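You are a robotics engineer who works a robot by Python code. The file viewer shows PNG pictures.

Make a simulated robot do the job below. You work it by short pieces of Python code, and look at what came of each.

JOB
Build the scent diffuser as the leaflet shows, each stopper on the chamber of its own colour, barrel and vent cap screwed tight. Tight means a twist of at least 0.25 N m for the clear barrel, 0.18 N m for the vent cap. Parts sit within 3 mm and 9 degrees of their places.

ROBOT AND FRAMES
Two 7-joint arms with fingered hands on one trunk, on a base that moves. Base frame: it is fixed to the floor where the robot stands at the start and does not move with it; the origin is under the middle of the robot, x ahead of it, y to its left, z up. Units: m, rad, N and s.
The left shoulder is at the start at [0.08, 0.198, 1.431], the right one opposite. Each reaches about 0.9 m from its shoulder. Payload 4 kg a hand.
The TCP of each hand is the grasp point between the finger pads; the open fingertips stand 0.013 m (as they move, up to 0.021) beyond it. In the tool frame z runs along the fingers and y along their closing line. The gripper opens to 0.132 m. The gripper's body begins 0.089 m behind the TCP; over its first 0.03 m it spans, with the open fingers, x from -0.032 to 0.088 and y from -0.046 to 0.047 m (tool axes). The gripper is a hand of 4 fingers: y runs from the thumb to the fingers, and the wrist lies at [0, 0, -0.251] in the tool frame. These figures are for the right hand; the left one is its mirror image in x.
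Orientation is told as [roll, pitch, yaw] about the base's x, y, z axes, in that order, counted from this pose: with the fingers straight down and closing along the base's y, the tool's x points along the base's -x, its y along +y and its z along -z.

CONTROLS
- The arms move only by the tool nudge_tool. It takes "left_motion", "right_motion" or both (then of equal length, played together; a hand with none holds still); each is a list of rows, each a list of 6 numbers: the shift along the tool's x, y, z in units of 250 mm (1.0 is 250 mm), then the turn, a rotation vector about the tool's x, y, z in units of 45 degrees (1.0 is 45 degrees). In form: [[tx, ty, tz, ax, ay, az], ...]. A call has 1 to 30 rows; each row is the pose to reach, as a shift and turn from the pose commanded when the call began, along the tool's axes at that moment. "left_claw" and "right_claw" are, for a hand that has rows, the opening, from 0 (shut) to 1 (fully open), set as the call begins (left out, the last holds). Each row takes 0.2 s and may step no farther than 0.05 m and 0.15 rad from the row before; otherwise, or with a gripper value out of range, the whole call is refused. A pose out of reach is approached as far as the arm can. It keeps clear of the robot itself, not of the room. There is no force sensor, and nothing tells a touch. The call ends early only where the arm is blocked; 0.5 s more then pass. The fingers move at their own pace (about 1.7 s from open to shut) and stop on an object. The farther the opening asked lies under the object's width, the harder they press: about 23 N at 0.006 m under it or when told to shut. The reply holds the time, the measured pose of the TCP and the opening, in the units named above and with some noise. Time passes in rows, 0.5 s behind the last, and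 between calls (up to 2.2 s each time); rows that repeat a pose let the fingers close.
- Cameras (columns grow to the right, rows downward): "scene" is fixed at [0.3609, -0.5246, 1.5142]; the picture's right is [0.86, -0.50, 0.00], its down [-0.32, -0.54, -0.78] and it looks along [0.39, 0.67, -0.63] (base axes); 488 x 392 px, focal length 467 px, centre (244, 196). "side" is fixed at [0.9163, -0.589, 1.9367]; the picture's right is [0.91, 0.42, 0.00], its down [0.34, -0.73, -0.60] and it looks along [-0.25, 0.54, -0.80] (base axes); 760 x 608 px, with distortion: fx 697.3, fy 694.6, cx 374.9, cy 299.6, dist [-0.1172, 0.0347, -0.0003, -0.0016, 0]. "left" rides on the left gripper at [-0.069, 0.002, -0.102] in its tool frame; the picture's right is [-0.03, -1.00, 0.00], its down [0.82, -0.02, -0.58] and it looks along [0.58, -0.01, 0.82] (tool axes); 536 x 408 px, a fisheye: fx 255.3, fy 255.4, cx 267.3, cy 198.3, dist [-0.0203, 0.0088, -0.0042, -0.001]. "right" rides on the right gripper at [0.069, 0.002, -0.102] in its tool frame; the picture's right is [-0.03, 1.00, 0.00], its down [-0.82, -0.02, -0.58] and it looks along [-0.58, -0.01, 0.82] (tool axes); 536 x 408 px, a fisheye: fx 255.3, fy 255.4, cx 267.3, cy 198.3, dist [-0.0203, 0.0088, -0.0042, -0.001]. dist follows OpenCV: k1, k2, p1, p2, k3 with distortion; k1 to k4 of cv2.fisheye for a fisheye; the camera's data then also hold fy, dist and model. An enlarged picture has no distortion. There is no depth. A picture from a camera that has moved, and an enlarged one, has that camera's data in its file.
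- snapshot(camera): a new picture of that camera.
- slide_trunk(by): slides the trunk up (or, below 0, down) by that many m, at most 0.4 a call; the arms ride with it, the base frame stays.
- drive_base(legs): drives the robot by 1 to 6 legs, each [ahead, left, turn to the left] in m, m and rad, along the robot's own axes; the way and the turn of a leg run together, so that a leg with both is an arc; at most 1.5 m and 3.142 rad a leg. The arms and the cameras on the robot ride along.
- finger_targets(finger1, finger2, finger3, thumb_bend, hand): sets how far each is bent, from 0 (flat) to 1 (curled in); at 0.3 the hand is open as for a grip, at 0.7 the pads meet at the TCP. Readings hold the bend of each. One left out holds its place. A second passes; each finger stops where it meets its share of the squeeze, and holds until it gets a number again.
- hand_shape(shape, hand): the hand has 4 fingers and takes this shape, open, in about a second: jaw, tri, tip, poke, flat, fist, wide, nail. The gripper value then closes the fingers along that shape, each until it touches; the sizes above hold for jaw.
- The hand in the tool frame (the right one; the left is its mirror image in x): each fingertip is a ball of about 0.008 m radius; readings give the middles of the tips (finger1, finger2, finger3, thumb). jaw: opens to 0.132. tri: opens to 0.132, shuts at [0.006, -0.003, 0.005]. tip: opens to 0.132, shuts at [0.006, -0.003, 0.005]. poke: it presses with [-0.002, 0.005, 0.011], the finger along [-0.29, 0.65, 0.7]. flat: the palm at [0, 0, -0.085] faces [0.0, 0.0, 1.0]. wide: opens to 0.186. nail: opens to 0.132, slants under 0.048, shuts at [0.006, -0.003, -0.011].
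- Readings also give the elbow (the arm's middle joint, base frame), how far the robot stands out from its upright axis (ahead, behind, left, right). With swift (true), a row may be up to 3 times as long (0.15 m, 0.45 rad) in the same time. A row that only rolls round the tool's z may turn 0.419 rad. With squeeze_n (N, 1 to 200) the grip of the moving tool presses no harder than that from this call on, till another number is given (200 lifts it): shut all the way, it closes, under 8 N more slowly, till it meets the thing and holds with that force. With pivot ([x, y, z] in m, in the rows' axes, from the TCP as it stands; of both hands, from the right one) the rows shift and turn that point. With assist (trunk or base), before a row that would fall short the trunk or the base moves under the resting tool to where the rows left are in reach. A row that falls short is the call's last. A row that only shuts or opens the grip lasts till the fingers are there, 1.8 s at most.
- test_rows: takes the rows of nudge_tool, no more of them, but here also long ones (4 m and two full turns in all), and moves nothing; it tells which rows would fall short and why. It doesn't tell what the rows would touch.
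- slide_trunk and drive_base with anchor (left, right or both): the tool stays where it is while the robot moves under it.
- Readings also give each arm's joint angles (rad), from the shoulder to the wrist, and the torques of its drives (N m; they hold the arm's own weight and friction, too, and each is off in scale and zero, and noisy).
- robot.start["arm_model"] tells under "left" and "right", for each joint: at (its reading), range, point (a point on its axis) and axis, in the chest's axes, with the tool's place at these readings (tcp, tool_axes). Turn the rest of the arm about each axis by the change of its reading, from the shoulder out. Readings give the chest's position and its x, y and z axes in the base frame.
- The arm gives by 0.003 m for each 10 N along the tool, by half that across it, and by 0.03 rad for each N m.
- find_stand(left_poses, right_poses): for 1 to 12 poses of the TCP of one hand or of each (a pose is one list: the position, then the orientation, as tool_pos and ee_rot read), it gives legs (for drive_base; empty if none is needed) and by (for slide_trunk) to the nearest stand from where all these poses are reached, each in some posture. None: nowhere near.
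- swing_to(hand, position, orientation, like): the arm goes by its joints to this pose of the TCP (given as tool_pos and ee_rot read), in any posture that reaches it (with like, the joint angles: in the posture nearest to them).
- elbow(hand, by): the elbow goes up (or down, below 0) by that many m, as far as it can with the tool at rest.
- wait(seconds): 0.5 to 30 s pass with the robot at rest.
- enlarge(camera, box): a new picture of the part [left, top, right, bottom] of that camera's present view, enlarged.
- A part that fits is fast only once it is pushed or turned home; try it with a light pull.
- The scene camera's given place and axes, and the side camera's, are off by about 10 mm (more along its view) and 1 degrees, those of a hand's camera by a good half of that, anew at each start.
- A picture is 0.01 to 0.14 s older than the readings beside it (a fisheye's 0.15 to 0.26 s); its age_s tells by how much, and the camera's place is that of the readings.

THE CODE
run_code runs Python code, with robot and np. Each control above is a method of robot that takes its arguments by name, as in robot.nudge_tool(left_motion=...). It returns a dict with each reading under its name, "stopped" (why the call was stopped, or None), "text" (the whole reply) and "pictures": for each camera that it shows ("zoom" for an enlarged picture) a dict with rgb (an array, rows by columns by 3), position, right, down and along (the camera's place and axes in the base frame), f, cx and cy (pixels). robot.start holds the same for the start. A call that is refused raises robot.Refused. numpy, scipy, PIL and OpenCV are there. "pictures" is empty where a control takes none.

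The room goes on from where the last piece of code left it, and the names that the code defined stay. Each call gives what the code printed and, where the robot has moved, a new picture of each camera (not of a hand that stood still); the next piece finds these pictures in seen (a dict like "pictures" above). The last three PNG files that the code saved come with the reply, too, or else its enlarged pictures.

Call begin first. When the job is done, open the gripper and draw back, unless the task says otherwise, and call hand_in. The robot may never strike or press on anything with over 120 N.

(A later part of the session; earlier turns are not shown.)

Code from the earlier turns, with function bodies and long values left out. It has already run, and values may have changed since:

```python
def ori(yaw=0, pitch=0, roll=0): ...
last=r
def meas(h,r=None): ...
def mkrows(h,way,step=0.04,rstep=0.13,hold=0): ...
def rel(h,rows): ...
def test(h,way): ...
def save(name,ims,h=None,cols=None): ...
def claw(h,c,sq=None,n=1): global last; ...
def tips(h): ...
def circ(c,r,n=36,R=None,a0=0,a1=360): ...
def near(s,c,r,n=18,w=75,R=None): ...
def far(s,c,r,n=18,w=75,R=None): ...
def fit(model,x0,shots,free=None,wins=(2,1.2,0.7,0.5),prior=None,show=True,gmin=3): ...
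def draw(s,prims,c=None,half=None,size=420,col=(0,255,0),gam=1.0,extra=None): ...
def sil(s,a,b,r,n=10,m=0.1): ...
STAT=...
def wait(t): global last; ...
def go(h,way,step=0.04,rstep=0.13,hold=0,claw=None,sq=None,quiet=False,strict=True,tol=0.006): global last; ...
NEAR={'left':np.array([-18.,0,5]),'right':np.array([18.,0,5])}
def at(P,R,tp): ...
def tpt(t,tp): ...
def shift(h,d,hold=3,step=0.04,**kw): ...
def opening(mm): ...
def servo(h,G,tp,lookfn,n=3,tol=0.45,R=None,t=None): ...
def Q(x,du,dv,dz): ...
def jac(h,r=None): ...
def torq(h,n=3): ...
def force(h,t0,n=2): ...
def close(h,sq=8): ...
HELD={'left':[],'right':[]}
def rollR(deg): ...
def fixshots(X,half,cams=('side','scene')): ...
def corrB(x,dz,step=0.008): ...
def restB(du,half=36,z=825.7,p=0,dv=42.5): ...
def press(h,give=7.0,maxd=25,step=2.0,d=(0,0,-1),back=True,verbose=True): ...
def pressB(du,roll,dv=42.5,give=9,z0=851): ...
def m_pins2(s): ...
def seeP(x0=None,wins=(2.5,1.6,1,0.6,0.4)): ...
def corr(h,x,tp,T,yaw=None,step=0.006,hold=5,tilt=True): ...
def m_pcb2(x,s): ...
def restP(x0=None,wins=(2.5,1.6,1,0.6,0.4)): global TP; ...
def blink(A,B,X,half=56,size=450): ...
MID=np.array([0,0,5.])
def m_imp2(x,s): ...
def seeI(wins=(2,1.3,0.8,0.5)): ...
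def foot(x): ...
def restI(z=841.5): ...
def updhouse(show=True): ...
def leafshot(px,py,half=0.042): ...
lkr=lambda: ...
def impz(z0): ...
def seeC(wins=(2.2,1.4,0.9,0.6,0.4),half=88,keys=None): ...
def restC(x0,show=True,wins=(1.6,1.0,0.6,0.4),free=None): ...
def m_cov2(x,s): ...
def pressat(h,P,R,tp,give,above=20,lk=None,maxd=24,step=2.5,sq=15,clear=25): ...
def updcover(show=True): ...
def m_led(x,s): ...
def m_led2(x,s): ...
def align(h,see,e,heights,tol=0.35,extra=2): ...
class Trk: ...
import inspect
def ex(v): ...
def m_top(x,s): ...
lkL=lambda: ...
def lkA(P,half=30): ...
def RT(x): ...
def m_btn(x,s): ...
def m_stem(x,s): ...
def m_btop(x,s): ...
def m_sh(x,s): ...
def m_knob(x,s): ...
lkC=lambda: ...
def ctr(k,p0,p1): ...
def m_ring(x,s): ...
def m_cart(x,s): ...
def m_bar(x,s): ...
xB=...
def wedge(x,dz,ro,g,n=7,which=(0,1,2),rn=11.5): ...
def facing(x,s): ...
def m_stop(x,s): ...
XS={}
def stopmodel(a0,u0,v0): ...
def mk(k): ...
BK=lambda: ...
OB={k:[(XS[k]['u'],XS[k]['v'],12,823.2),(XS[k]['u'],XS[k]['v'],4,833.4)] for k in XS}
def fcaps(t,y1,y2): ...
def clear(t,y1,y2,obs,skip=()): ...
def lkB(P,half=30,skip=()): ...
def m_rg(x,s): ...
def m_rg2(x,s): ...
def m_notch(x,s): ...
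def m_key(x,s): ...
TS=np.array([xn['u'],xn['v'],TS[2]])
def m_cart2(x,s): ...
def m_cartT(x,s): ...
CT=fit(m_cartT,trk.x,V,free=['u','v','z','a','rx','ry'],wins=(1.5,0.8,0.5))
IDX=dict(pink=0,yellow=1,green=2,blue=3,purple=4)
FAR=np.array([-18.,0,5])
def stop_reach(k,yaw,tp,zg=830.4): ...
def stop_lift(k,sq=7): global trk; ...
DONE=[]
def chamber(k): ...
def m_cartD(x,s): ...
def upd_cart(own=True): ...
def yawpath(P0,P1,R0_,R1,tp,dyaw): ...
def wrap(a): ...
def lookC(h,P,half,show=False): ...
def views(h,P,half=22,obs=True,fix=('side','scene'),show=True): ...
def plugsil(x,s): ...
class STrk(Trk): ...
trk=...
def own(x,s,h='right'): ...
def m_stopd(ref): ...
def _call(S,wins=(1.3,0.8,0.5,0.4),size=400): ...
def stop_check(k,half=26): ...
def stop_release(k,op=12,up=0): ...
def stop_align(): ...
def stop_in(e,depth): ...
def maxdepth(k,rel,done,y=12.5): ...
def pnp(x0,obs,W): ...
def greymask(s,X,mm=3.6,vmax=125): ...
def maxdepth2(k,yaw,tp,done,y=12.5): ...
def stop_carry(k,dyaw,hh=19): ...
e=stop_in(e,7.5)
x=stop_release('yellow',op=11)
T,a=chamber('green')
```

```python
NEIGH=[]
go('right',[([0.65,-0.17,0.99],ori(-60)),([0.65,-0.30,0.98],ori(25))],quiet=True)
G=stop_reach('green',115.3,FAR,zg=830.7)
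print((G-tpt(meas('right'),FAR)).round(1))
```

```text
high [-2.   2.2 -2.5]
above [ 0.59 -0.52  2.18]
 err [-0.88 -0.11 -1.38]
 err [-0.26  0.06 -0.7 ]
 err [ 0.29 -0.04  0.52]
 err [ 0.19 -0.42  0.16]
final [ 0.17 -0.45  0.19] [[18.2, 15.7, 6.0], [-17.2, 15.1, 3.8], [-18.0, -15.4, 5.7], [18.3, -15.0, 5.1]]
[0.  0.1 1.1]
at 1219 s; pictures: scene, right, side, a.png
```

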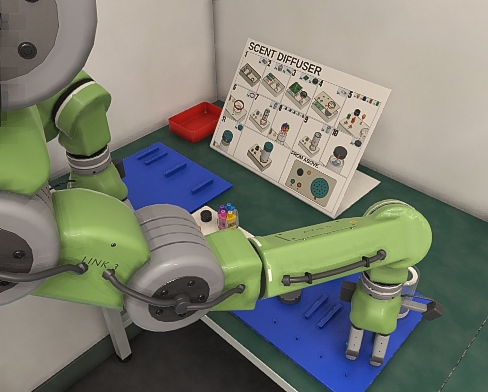

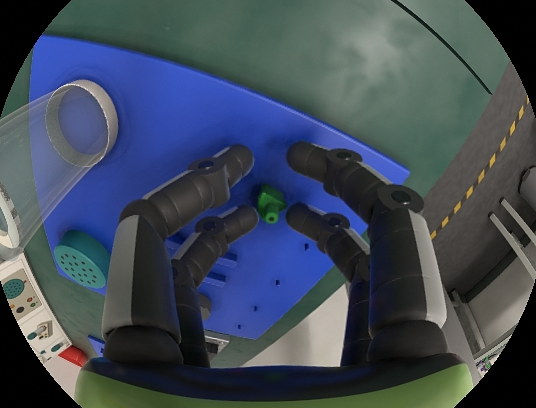

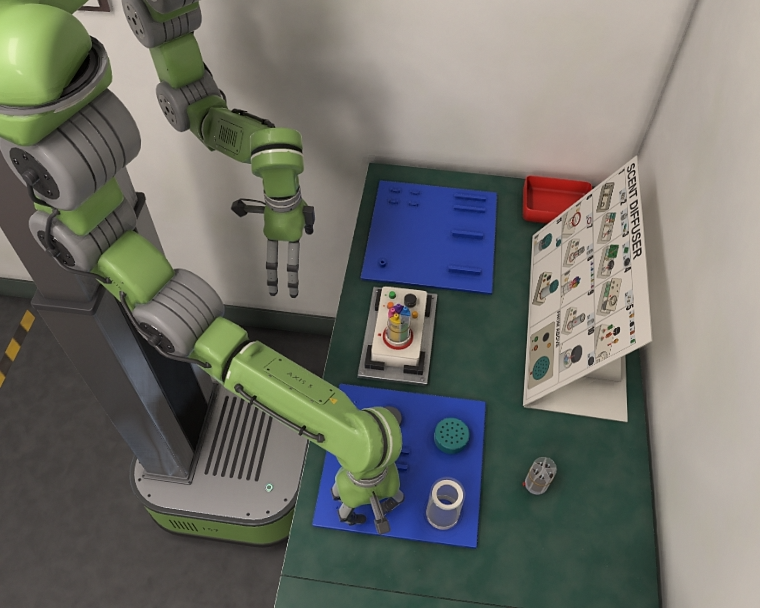

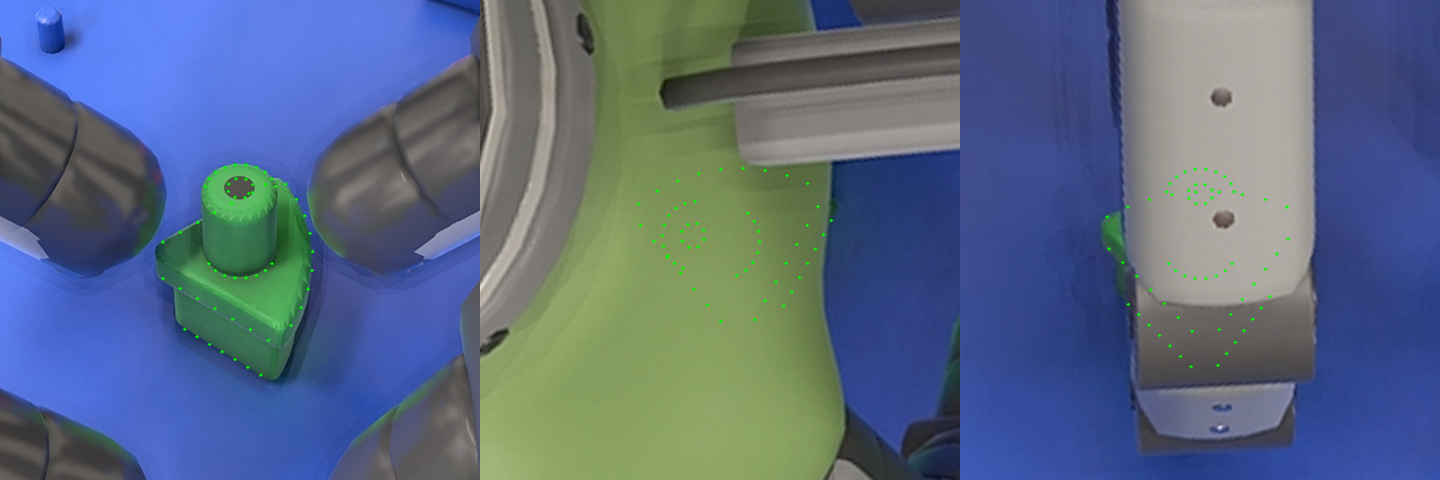

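```python
def stop_lift(k,sq=7):
    global trk
    G=np.array([XS[k]['u'],XS[k]['v'],822.]); close('right',sq)
    del STAT['B_'+k]; del OB[k]
    S,t=lkB(G,24)(); greymask(S[0],G); ref=dict(XS[k]); m=m_stopd(ref)
    tt=tips('right'); dy=t[1]@np.array([0,(tt[1][1]+tt[2][1])/2,0])
    x=fit(m,dict(XS[k],u=XS[k]['u']+dy[0],v=XS[k]['v']+dy[1]),[S[0]],free=['u','v','z','a','rx','ry'],wins=(2,1.3,0.8,0.5),prior=dict(z=0.4,rx=2,ry=2,a=5))
    trk=STrk('right',m,x,t,(0,0,0),[0,0,0],cams=(0,1,2,3),half=24,mid=8,free=('u','v','z','rx','ry','a'),prior=dict(rx=1.2,ry=1.2,a=2)); trk.ref=ref; trk.A=0
    HELD['right']=[(trk.tp-[0,0,8],trk.tp-[0,0,16],13)]
    shift('right',[0,0,15],step=0.004,hold=4)
    S,t=lkB(G+[0,0,15],24)(); greymask(S[0],G+[0,0,15])
    x=fit(m,trk.guess(t),[S[0]],free=['u','v','z','a','rx','ry'],wins=(1.5,1,0.7,0.5),prior=dict(z=0.4,rx=2,ry=2,a=3)); trk.keep(x,t); print(trk.tp.round(1),tips('right'))
    save('a.png',[draw(S[0],m(x,S[0]),Q(x,0,0,12),24,480,gam=0.8)])
stop_lift('green')
```

```text
closed 0.0014 [[18.0, 5.2, 4.0], [-17.9, 11.3, 4.6], [-18.5, -9.8, 4.8], [17.6, -7.5, 3.7]]
u=631.94(±0.37) v=-430.18(±0.26) z=809.75(±0.40) a=24.80(±1.16) rx=1.11(±0.57) ry=-0.24(±1.09) | inl 36/56 med 0.06
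u=631.48(±0.38) v=-430.19(±0.25) z=824.27(±0.38) a=24.50(±1.15) rx=0.99(±0.57) ry=-0.47(±1.05) | inl 33/56 med 0.07
[-17.5   0.2  25.9] [[18.0, 5.2, 4.0], [-17.9, 11.3, 4.6], [-18.2, -8.9, 5.5], [17.6, -7.5, 3.7]]
at 1223 s; pictures: scene, right, side, a.png
```

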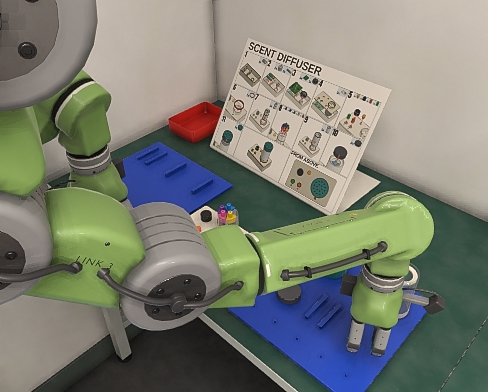

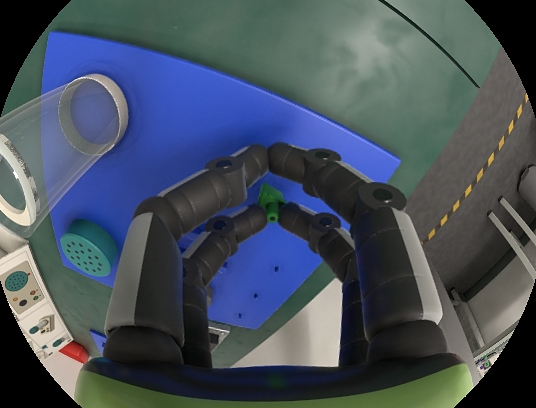

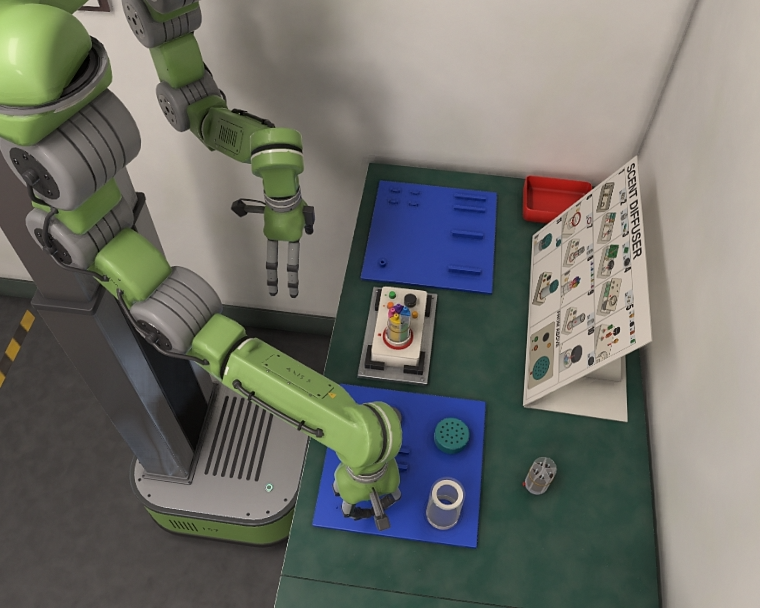

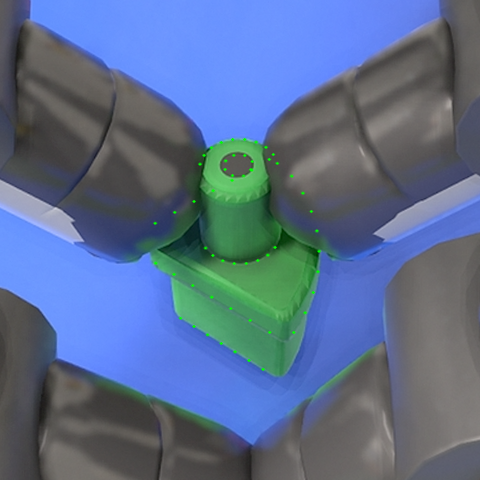

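```python
NEIGH=['pink','purple','blue','yellow']
e=stop_carry('green',-64,21)
x=dict(trk.x); x['rx']*=0.8; x['ry']*=0.8
corr('right',x,trk.tp,trk.T+[0,0,16],yaw=x['a']+wrap(trk.A-x['a'])); e=trk()
```

```text
u=653.59(±0.06) v=-125.64(±0.05) a=176.24(±0.48) | inl 108/312 med 0.12
tip-target [ 2.09 -2.79 20.71] tilt -1.8 -2.0 dyaw 0.6 inhand [-17.2  -0.4  25.9] own [0.2 0.3 0.1] give [ 1.9 -2.2 -0.2]
tip-target [ 0.66  0.73 17.26] tilt 0.3 -0.5 dyaw 0.3 inhand [-17.3  -0.3  26. ] own [-0.1  0.4 -0. ] give [ 2.4 -1.7  1.1]
at 1229 s; pictures: scene, right, side, b.png, a.png
```

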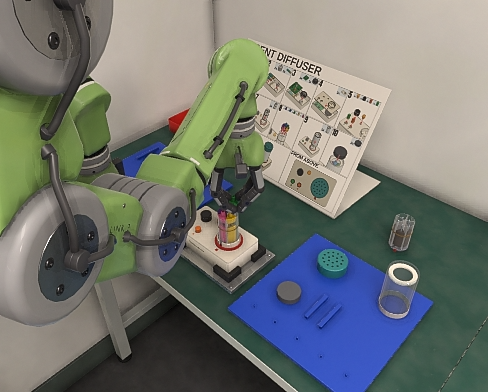

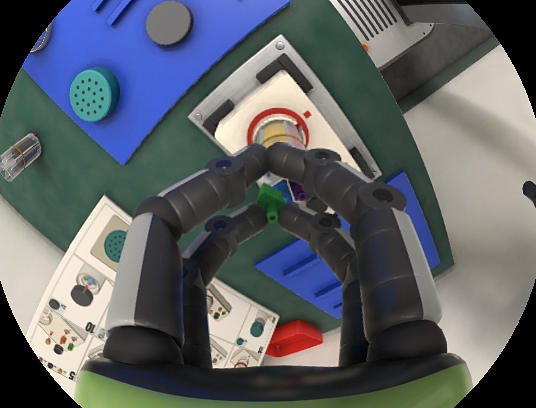

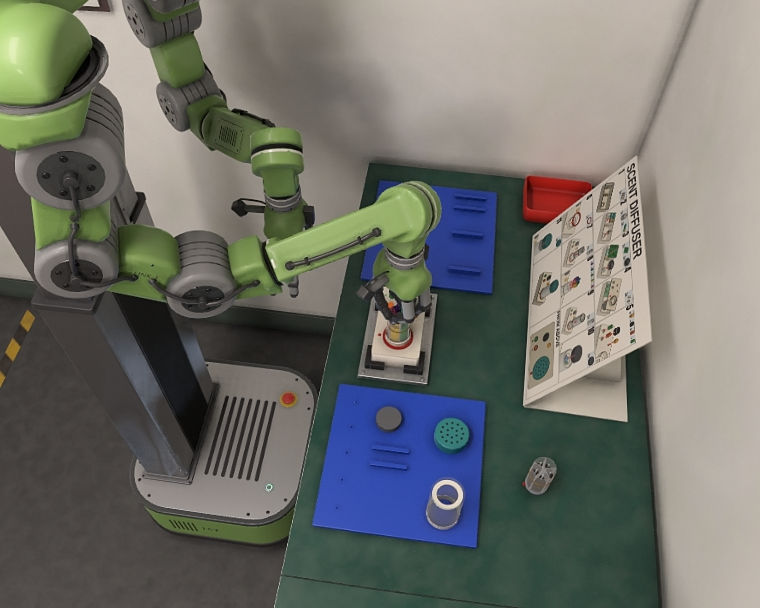

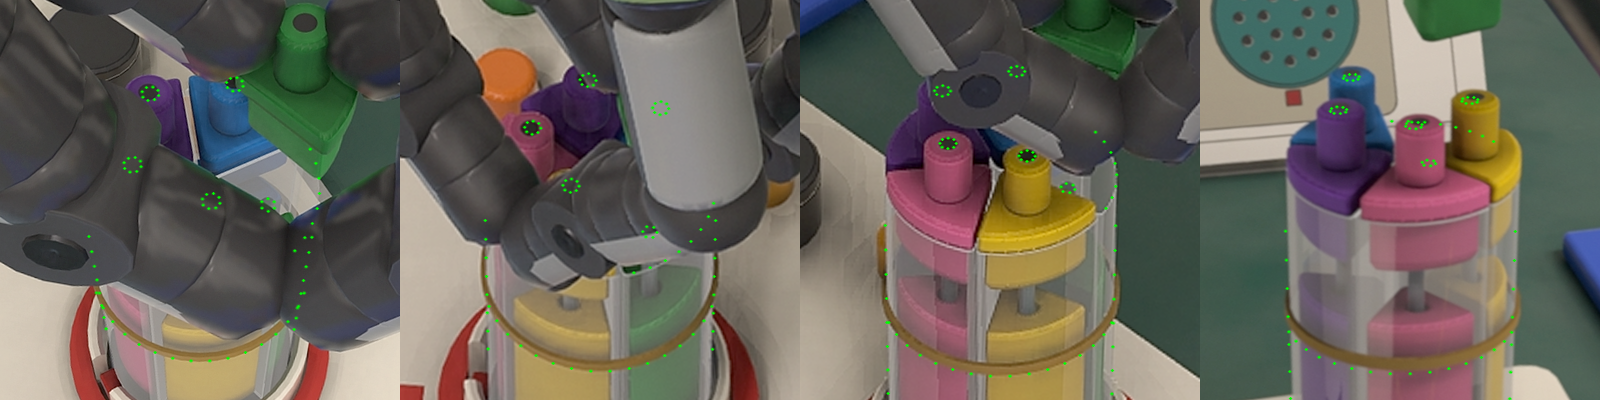

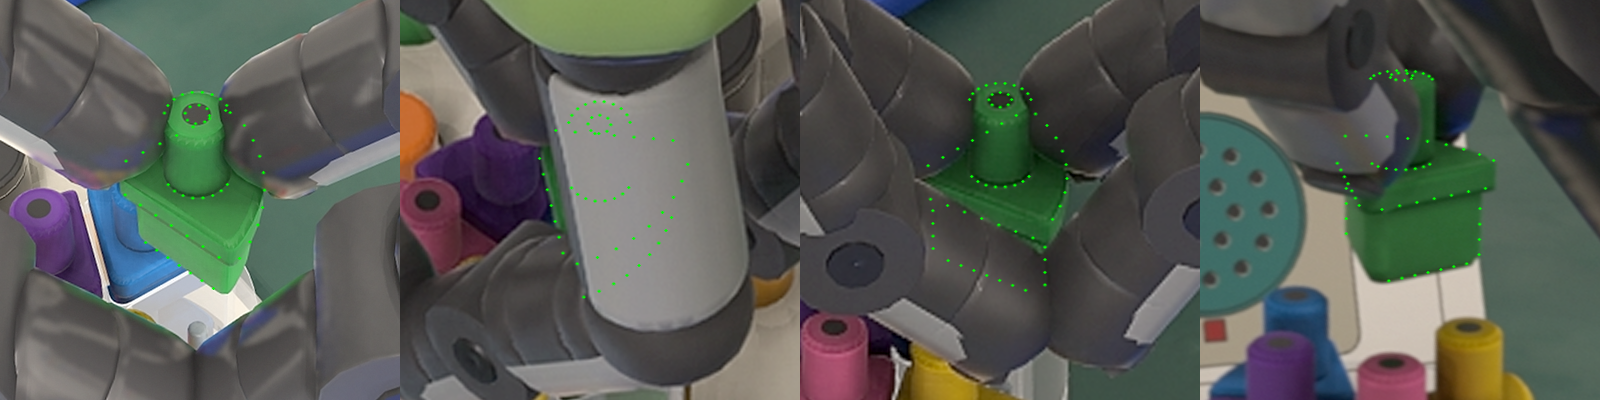

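```python
trk.prior=dict(rx=0.5,ry=0.5,a=0.7)
e=align('right',trk,e,[10,5],tol=0.45,extra=2)
t0=torq('right',2)
shift('right',[-e[0]*0.6,-e[1]*0.6,-e[2]-1.0],step=0.001,hold=4); print(force('right',t0)[:3].round(1)); e=trk()
shift('right',[-e[0]*0.5,-e[1]*0.5,-e[2]-3.6],step=0.001,hold=4); print(force('right',t0)[:3].round(1)); e=trk(size=450)
```

```text
tip-target [ 0.49 -0.27  8.91] tilt 0.4 -0.8 dyaw 0.4 inhand [-17.1  -0.3  25.5] own [-0.   0.4 -0. ] give [ 2.8 -1.9 -0.5]
tip-target [-0.45  0.4   5.9 ] tilt 0.9 -0.8 dyaw 0.4 inhand [-17.3  -0.3  25.6] own [0.2 0.6 0. ] give [ 2.2 -1.6  0.6]
[-0.6 -0.2  0.4]
tip-target [ 1.53 -0.17 -1.56] tilt 0.9 -2.2 dyaw 0.2 inhand [-17.6  -0.5  25.7] own [-0.1  0.4 -0. ] give [ 3.5 -2.   0. ]
[ 0.4 -0.2 -0.4]
tip-target [ 0.47  0.41 -3.56] tilt 0.9 -2.3 dyaw -0.6 inhand [-17.4  -0.6  25.4] own [0.  0.4 0. ] give [ 3.3 -1.4 -0.1]
at 1238 s; pictures: scene, right, side, a.png
```

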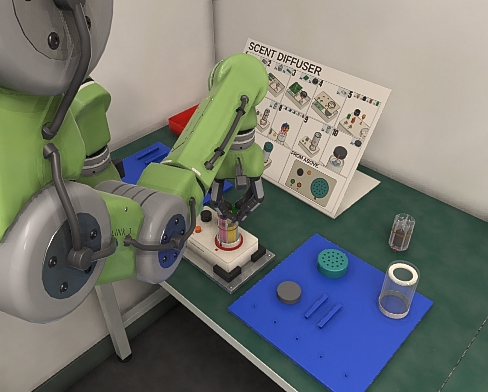

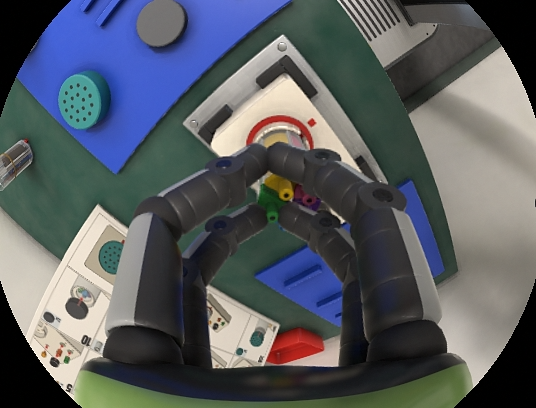

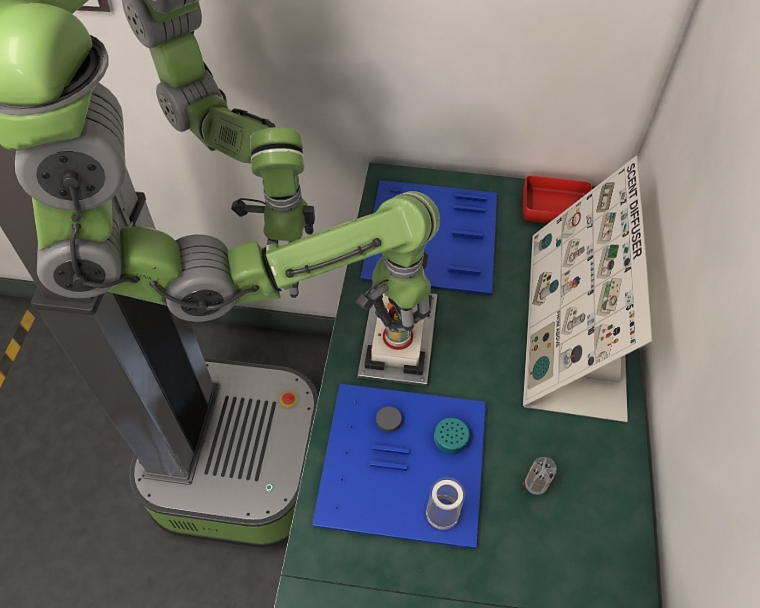

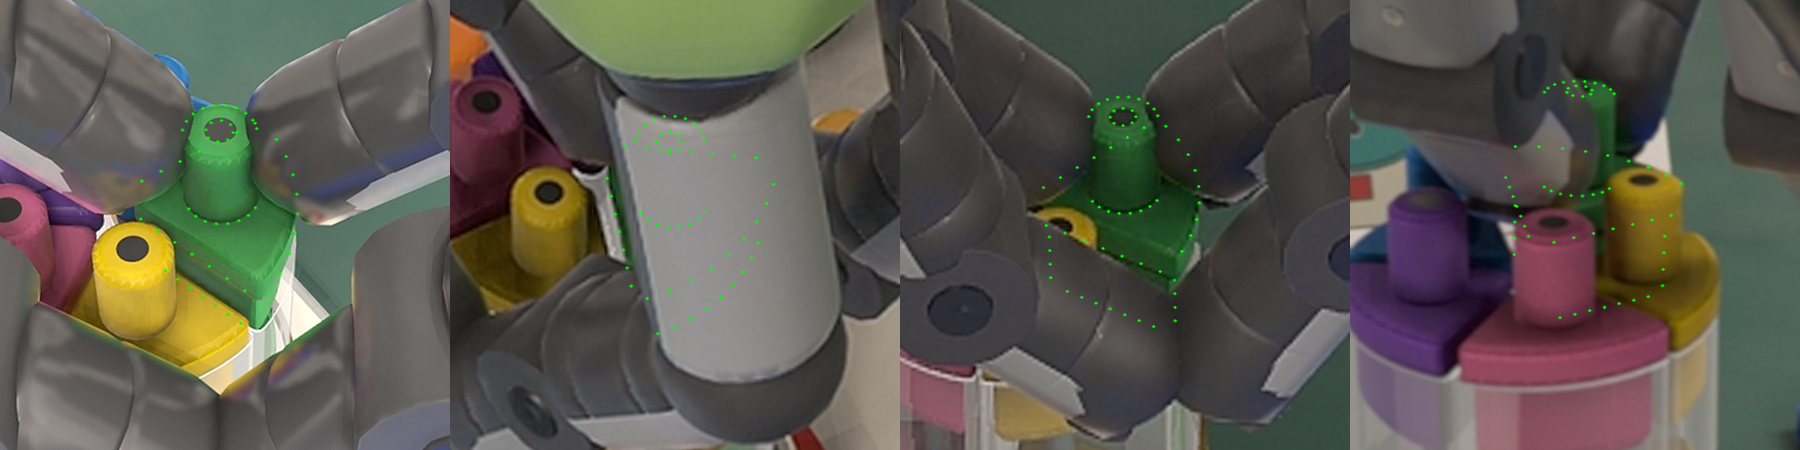

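```python
claw('right',opening(10)); wait(0.5); HELD['right']=[]
shift('right',[0,0,12],step=0.003,hold=0); shift('right',[0,0,35],step=0.01,hold=0)
go('right',[at(Q(CT,0,0,135),ori(-10),MID)],claw=opening(40),hold=4,quiet=True)
DONE.append('green'); x=stop_check('green',30)
```

```text
green off its seat [0.06 0.05 0.56] tilt 0.8 -0.1 dyaw -0.4
at 1244 s; pictures: scene, right, side, a.png
```

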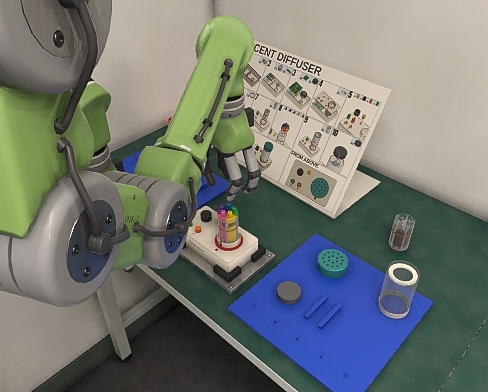

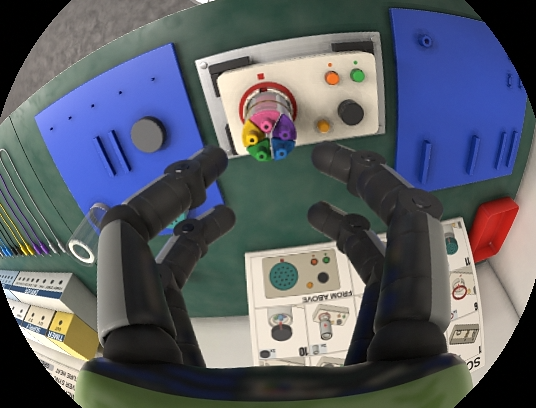

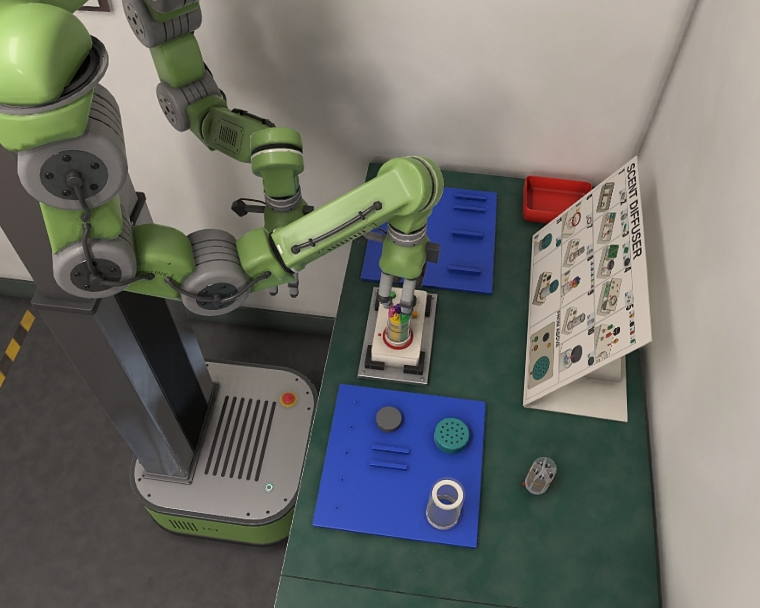

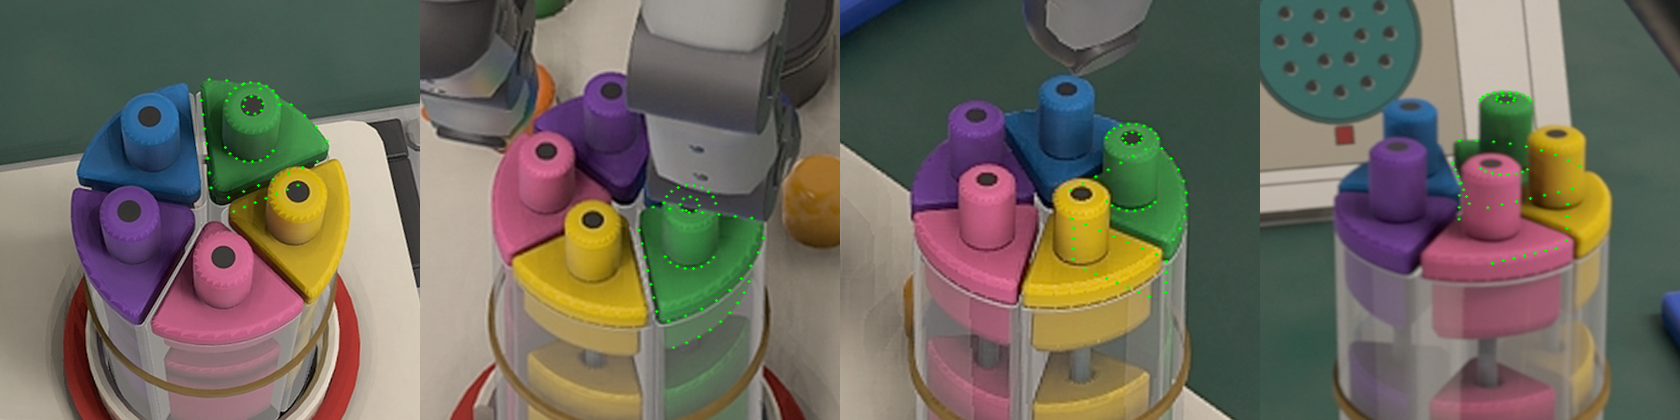

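```python
def dots(V,show=True):
    out={}
    for k in IDX:
        T,a=chamber(k); m=lambda x,s:[circ([x['u'],x['v'],x['z']],1.4,12)]
        x=fit(m,dict(u=T[0],v=T[1],z=T[2]+13.8),V,wins=(1.2,0.8,0.5),show=False); out[k]=(np.array([x['u'],x['v'],x['z']])-T-[0,0,13.5]).round(2)
    if show: print(out)
    return out
V,t=views('right',Q(CT,0,0,80),30,show=False); d0=dots(V); V0=V
R=ori(-10); claw('right',0,sq=12)
for k in IDX:
    T,a=chamber(k); P=T+[0,0,13.9+8.1]
    go('right',[at(P+[0,0,12],R,NEAR['right'])],hold=3,quiet=True)
    t=lookC('right',P-[0,0,8],30)[1]; tt=tips('right'); tp=np.array([18,(tt[0][1]+tt[3][1])/2,5]); e=P+[0,0,12]-tpt(t,tp)
    shift('right',[e[0],e[1],0],hold=1); shift('right',[0,0,e[2]-11],step=0.004,hold=2)
    print(k,end=' '); g=press('right',give=6.5,maxd=12,step=2.0,back=False); shift('right',[0,0,g+12],step=0.004,hold=0,tol=0.03)
go('right',[at(Q(CT,0,0,135),ori(-10),MID)],claw=opening(40),hold=4,quiet=True)
V=upd_cart(); V,t=views('right',Q(CT,0,0,80),30,show=False); d1=dots(V)
save('a.png',[draw(s,[],Q(CT,0,0,72),30,420,gam=0.8) for s in V])
```

```text
{'pink': array([-0.46, -0.39,  0.46]), 'yellow': array([-0.33, -0.35,  0.48]), 'green': array([ 0.12, -0.1 ,  0.53]), 'blue': array([0.01, 0.5 , 0.52]), 'purple': array([-0.62,  0.32,  0.48])}
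pink press cmd:moved/force 2:1.1/0N 4:0.8/6N 6:1.0/9N 8:1.3/11N | give 6.7 right pos [ 657.6 -130.2  947.4] dpos [ 3.2 -2.5  6. ] drot(deg) [0.37 0.11 0.01] w 0.0 [[18.5, 6.8, 4.9], [-17.6, 4.9, 5.5], [-18.3, -4.7, 5.0], [18.5, -4.3, 5.4]]
yellow press cmd:moved/force 2:3.2/1N 4:3.5/3N 6:3.9/7N 8:3.2/10N 10:3.4/13N | give 6.6 right pos [ 668.2 -140.3  947.3] dpos [ 3.7 -0.9  6.2] drot(deg) [0.12 0.04 0.12] w 0.0 [[18.0, 6.0, 5.8], [-17.6, 4.9, 5.5], [-18.3, -5.6, 5.6], [17.5, -4.3, 5.3]]
green press cmd:moved/force 2:2.8/1N 4:3.0/1N 6:4.8/4N 8:5.3/9N 10:5.0/13N 12:5.2/17N | give 6.8 right pos [ 679.2 -135.7  946.6] dpos [ 3.9 -0.5  8.1] drot(deg) [ 0.07  0.05 -0.05] w 0.0 [[18.7, 5.7, 5.3], [-17.6, 4.9, 5.5], [-18.3, -5.6, 5.6], [17.6, -4.6, 4.3]]
blue press cmd:moved/force 2:0.3/3N 4:0.7/6N 6:1.7/10N 8:2.2/10N 10:2.1/13N | give 7.9 right pos [ 683.6 -123.8  948.1] dpos [6.2 0.1 7.5] drot(deg) [ 0.19  0.08 -0.11] w 0.0 [[18.0, 4.0, 4.5], [-17.6, 4.9, 5.5], [-18.3, -5.6, 5.6], [17.1, -5.8, 6.2]]
purple press cmd:moved/force 2:-1.0/2N 4:-0.8/5N 6:-1.1/9N | give 7.1 right pos [ 669.3 -117.5  948.1] dpos [ 3.3 -1.2  5. ] drot(deg) [0.02 0.11 0.01] w 0.0 [[18.0, 6.3, 4.9], [-17.6, 4.9, 5.5], [-18.3, -5.6, 5.6], [17.9, -5.0, 5.7]]
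u=653.43(±0.04) v=-125.67(±0.04) a=177.81(±0.31) | inl 164/288 med 0.13
{'pink': array([-0.54, -0.41,  0.36]), 'yellow': array([-0.31, -0.42,  0.38]), 'green': array([ 0.03, -0.34,  0.4 ]), 'blue': array([0.11, 0.11, 0.25]), 'purple': array([-0.43,  0.14,  0.39])}
at 1293 s; pictures: scene, side, a.png
```

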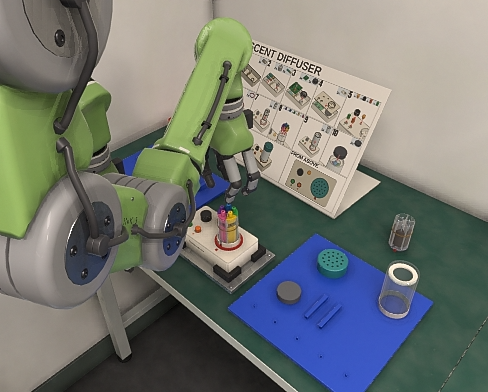

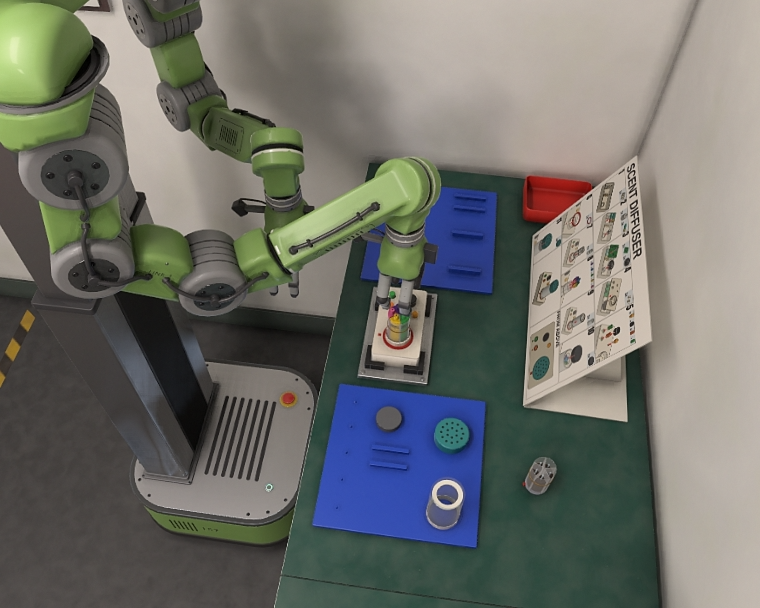

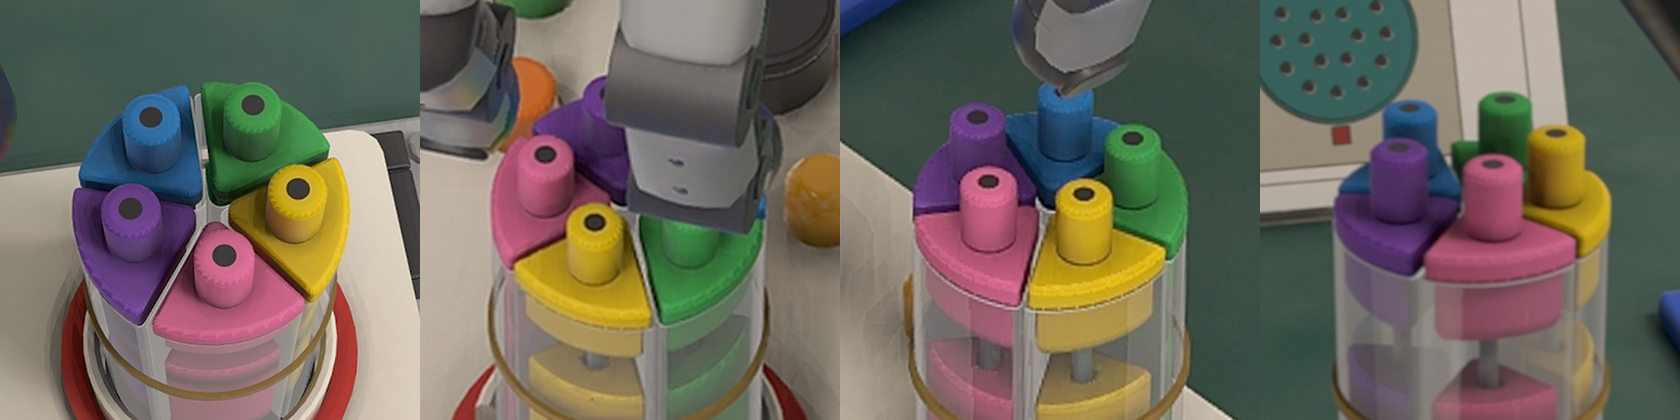

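```python
NEIGH=[]
GB=np.array([xB['u'],xB['v'],881.0]); R=ori(60)
go('right',[([0.67,-0.2,1.0],ori(10)),at(GB+[0,0,100],R,MID),at(GB+[0,0,50],R,MID)],claw=opening(58),hold=4,quiet=True)
lk=lkB(GB-[0,0,20],65)
S,t=lk(); e=GB+[0,0,50]-tpt(t,MID); print(e.round(1)); shift('right',[e[0],e[1],0],hold=2); shift('right',[0,0,e[2]-50],step=0.012,hold=4)
t=servo('right',GB,MID,lk,n=2,tol=0.7)
S,t=lk(); V=[S[0]]+fixshots(GB-[0,0,20],65)
save('a.png',[draw(s,m_bar(xB,s),GB-[0,0,20],65,480,gam=0.8) for s in V])
z=robot.enlarge(camera='side',box=[520,230,620,400])['pictures']['zoom']['rgb']
save('b.png',[np.rot90(z,1).copy()],h=700)
```

```text
[-2.7  1.6  1.2]
 err [-0.31  0.58 -1.51]
 err [-0.01 -0.26  0.26]
at 1300 s; pictures: scene, right, side, a.png, b.png
```

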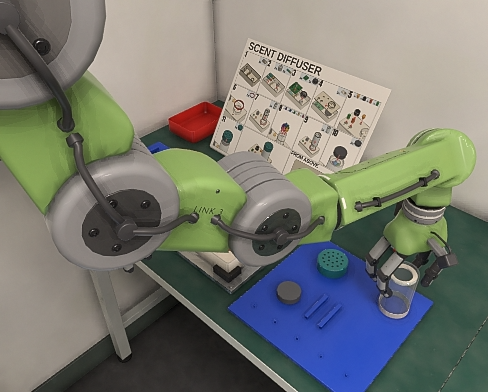

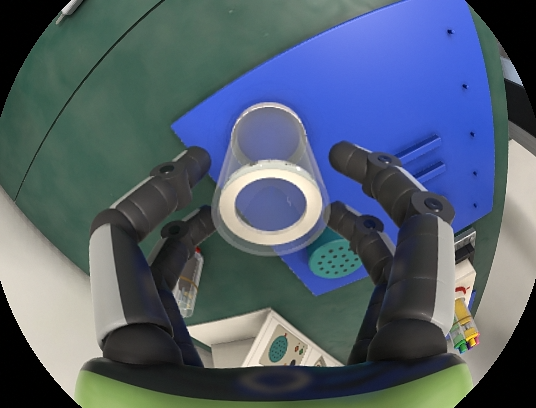

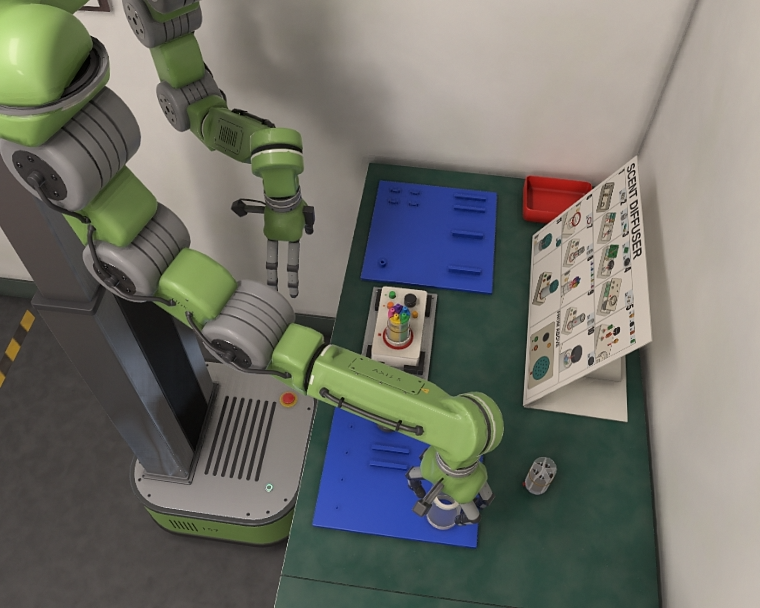

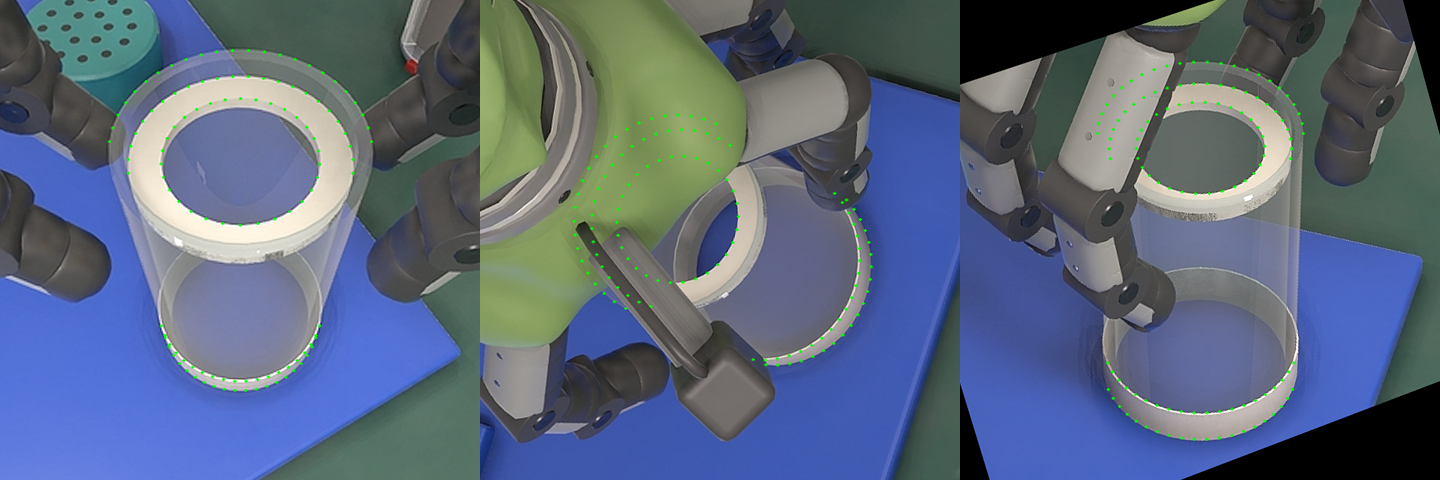

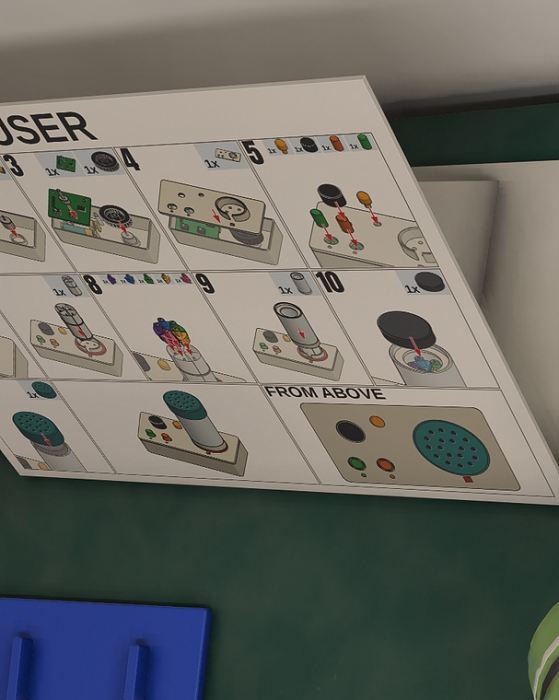

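```python
close('right',18)
del STAT['B_bar']; del OB['barrel']
BP={k:xB[k] for k in('H','hl','rl','ri','ro','rb','hb')}
def m_bar2(x,s):
    x=own(x,s); R=RT(x)
    P=[circ(Q(x,0,0,x['hl']),x['rl'],30,R) if s.cam!='left' else near(s,Q(x,0,0,x['hl']),x['rl'],10,50,R),far(s,Q(x,0,0,x['hl']),x['ri'],24,100,R),near(s,Q(x,0,0,0),x['rb'],20,70,R),near(s,Q(x,0,0,x['hb']),x['rb'],20,70,R)]
    if s.cam!='right': P+=sil(s,Q(x,0,0,1),Q(x,0,0,10.5),x['rb'],4,0.1)
    return P
S,t=lk(); V=[S[0]]+fixshots(GB-[0,0,20],65)
xb=fit(m_bar2,xB,V,free=['u','v','z','rx','ry'],wins=(2,1.3,0.8,0.5))
trk=STrk('right',m_bar2,xb,t,(0,0,0),TS,half=62,mid=42,free=('u','v','z','rx','ry'),prior=dict(rx=1,ry=1)); trk.ref={}; trk.A=0
print(trk.tp,tips('right'))
shift('right',[0,0,15],step=0.005,hold=0); shift('right',[0,0,60],step=0.02,hold=2)
tp=trk.tp
print(test('right',[at([763,-436,960],ori(60),tp),at([700,-260,960],ori(130),tp),at([653,-126,955],ori(200),tp),at([653,-126,860],ori(200),tp),at([653,-126,858],ori(100),tp),at([653,-126,856],ori(0),tp),at([653,-126,855],ori(-110),tp)]))
```

```text
closed 0.0372 [[17.5, 26.3, 5.2], [-18.0, 26.3, 4.9], [-17.7, -26.0, 5.1], [19.2, -26.1, 4.9]]
u=762.45(±0.07) v=-435.38(±0.06) z=810.09(±0.09) rx=0.28(±0.06) ry=0.61(±0.07) | inl 171/298 med 0.11
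[-0.3104  0.8231 75.9586] [[17.5, 26.3, 5.2], [-18.0, 26.3, 4.9], [-17.7, -26.0, 5.1], [19.2, -26.1, 4.9]]
Traceback (most recent call last):
  File "code172", line 15, in <module>
    print(test('right',[at([763,-436,960],ori(60),tp),at([700,-260,960],ori(130),tp),at([653,-126,955],ori(200),tp),at([653,-126,860],ori(200),tp),at([653,-126,858],ori(100),tp),at([653,-126,856],ori(0),tp),at([653,-126,855],ori(-110),tp)]))
          ~~~~^^^^^^^^^^^^^^^^^^^^^^^^^^^^^^^^^^^^^^^^^^^^^^^^^^^^^^^^^^^^^^^^^^^^^^^^^^^^^^^^^^^^^^^^^^^^^^^^^^^^^^^^^^^^^^^^^^^^^^^^^^^^^^^^^^^^^^^^^^^^^^^^^^^^^^^^^^^^^^^^^^^^^^^^^^^^^^^^^^^^^^^^^^^^^^^^^^^^^^^^^^^^^^^^^^^^^^^^^^^^^^^^^^
  File "code11", line 59, in test
    r=robot.test_rows(**{h+'_motion':rel(h,rows)})
Refused: the rows must be a list of 1 to 30 entries
at 1305 s; pictures: scene, right, side, 2948_zoom.png, 2949_zoom.png, 2950_zoom.png
```

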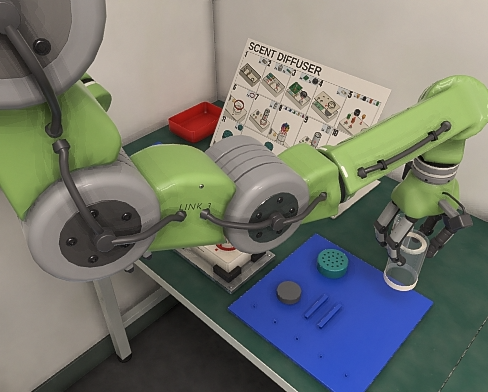

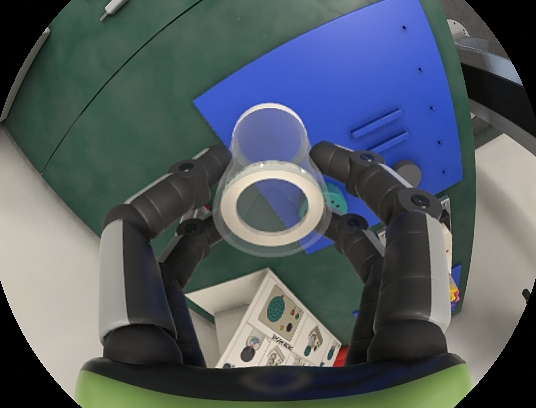

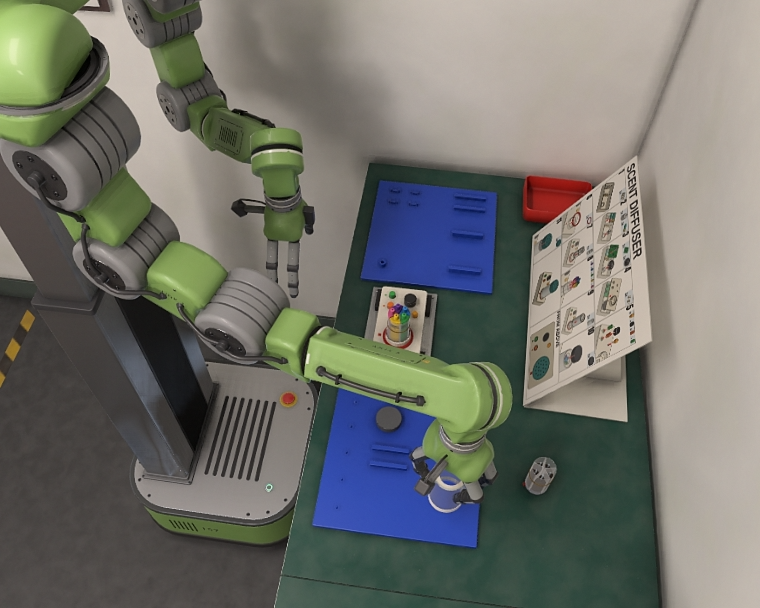

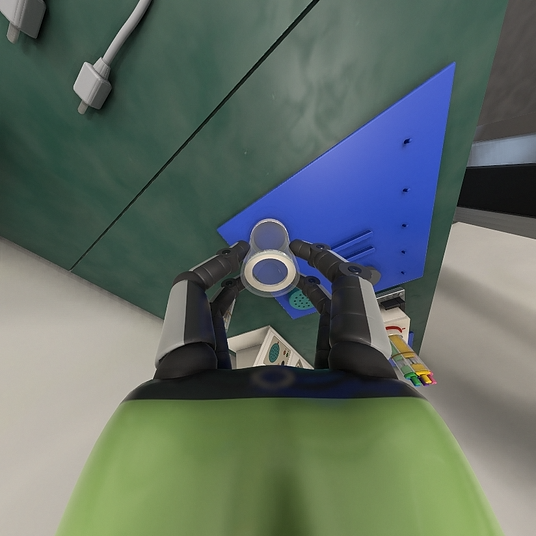

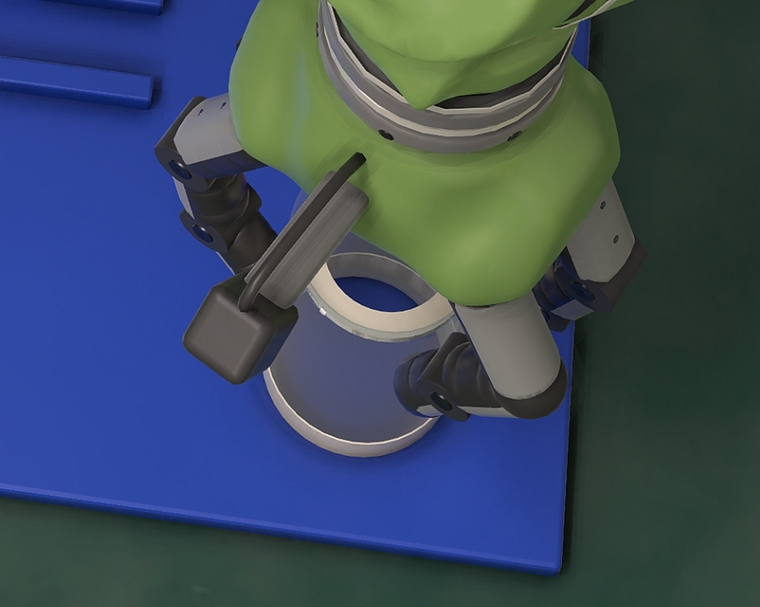

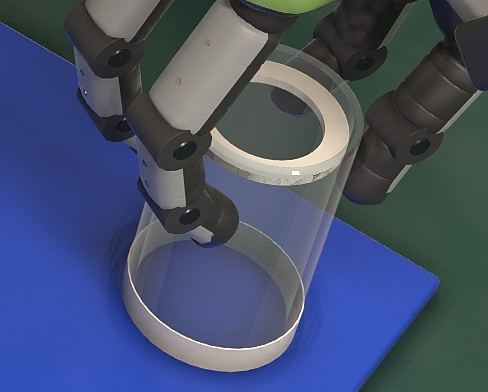

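```python
def test2(h,way,step=0.15,rstep=0.6):
    return robot.test_rows(**{h+'_motion':rel(h,mkrows(h,way,step,rstep))})['text']
print(test2('right',[at([763,-436,960],ori(60),tp),at([700,-260,960],ori(130),tp),at([653,-126,955],ori(200),tp),at([653,-126,860],ori(200),tp),at([653,-126,858],ori(100),tp),at([653,-126,856],ori(0),tp),at([653,-126,855],ori(-110),tp)]))
print(last['right_joint angles'],robot.start['arm_model']['right']['range'])
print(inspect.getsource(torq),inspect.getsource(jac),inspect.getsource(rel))
```

```text
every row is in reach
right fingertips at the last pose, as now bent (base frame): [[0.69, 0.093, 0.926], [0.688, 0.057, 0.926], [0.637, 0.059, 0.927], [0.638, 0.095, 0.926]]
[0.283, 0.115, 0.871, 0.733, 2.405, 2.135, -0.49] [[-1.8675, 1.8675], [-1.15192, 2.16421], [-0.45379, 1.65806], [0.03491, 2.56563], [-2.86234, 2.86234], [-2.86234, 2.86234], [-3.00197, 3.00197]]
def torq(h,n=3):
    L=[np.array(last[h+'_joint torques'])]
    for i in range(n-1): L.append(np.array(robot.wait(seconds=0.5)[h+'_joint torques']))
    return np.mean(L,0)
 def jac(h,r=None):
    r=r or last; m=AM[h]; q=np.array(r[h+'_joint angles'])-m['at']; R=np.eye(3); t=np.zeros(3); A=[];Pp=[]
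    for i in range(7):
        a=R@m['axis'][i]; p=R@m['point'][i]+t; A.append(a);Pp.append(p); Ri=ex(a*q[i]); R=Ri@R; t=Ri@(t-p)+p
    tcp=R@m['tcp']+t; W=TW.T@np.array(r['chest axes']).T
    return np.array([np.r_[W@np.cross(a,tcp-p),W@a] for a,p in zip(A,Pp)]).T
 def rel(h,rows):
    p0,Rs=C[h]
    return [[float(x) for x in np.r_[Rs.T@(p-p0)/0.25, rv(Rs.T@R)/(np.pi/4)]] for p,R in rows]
at 1305 s; pictures: scene, side
```

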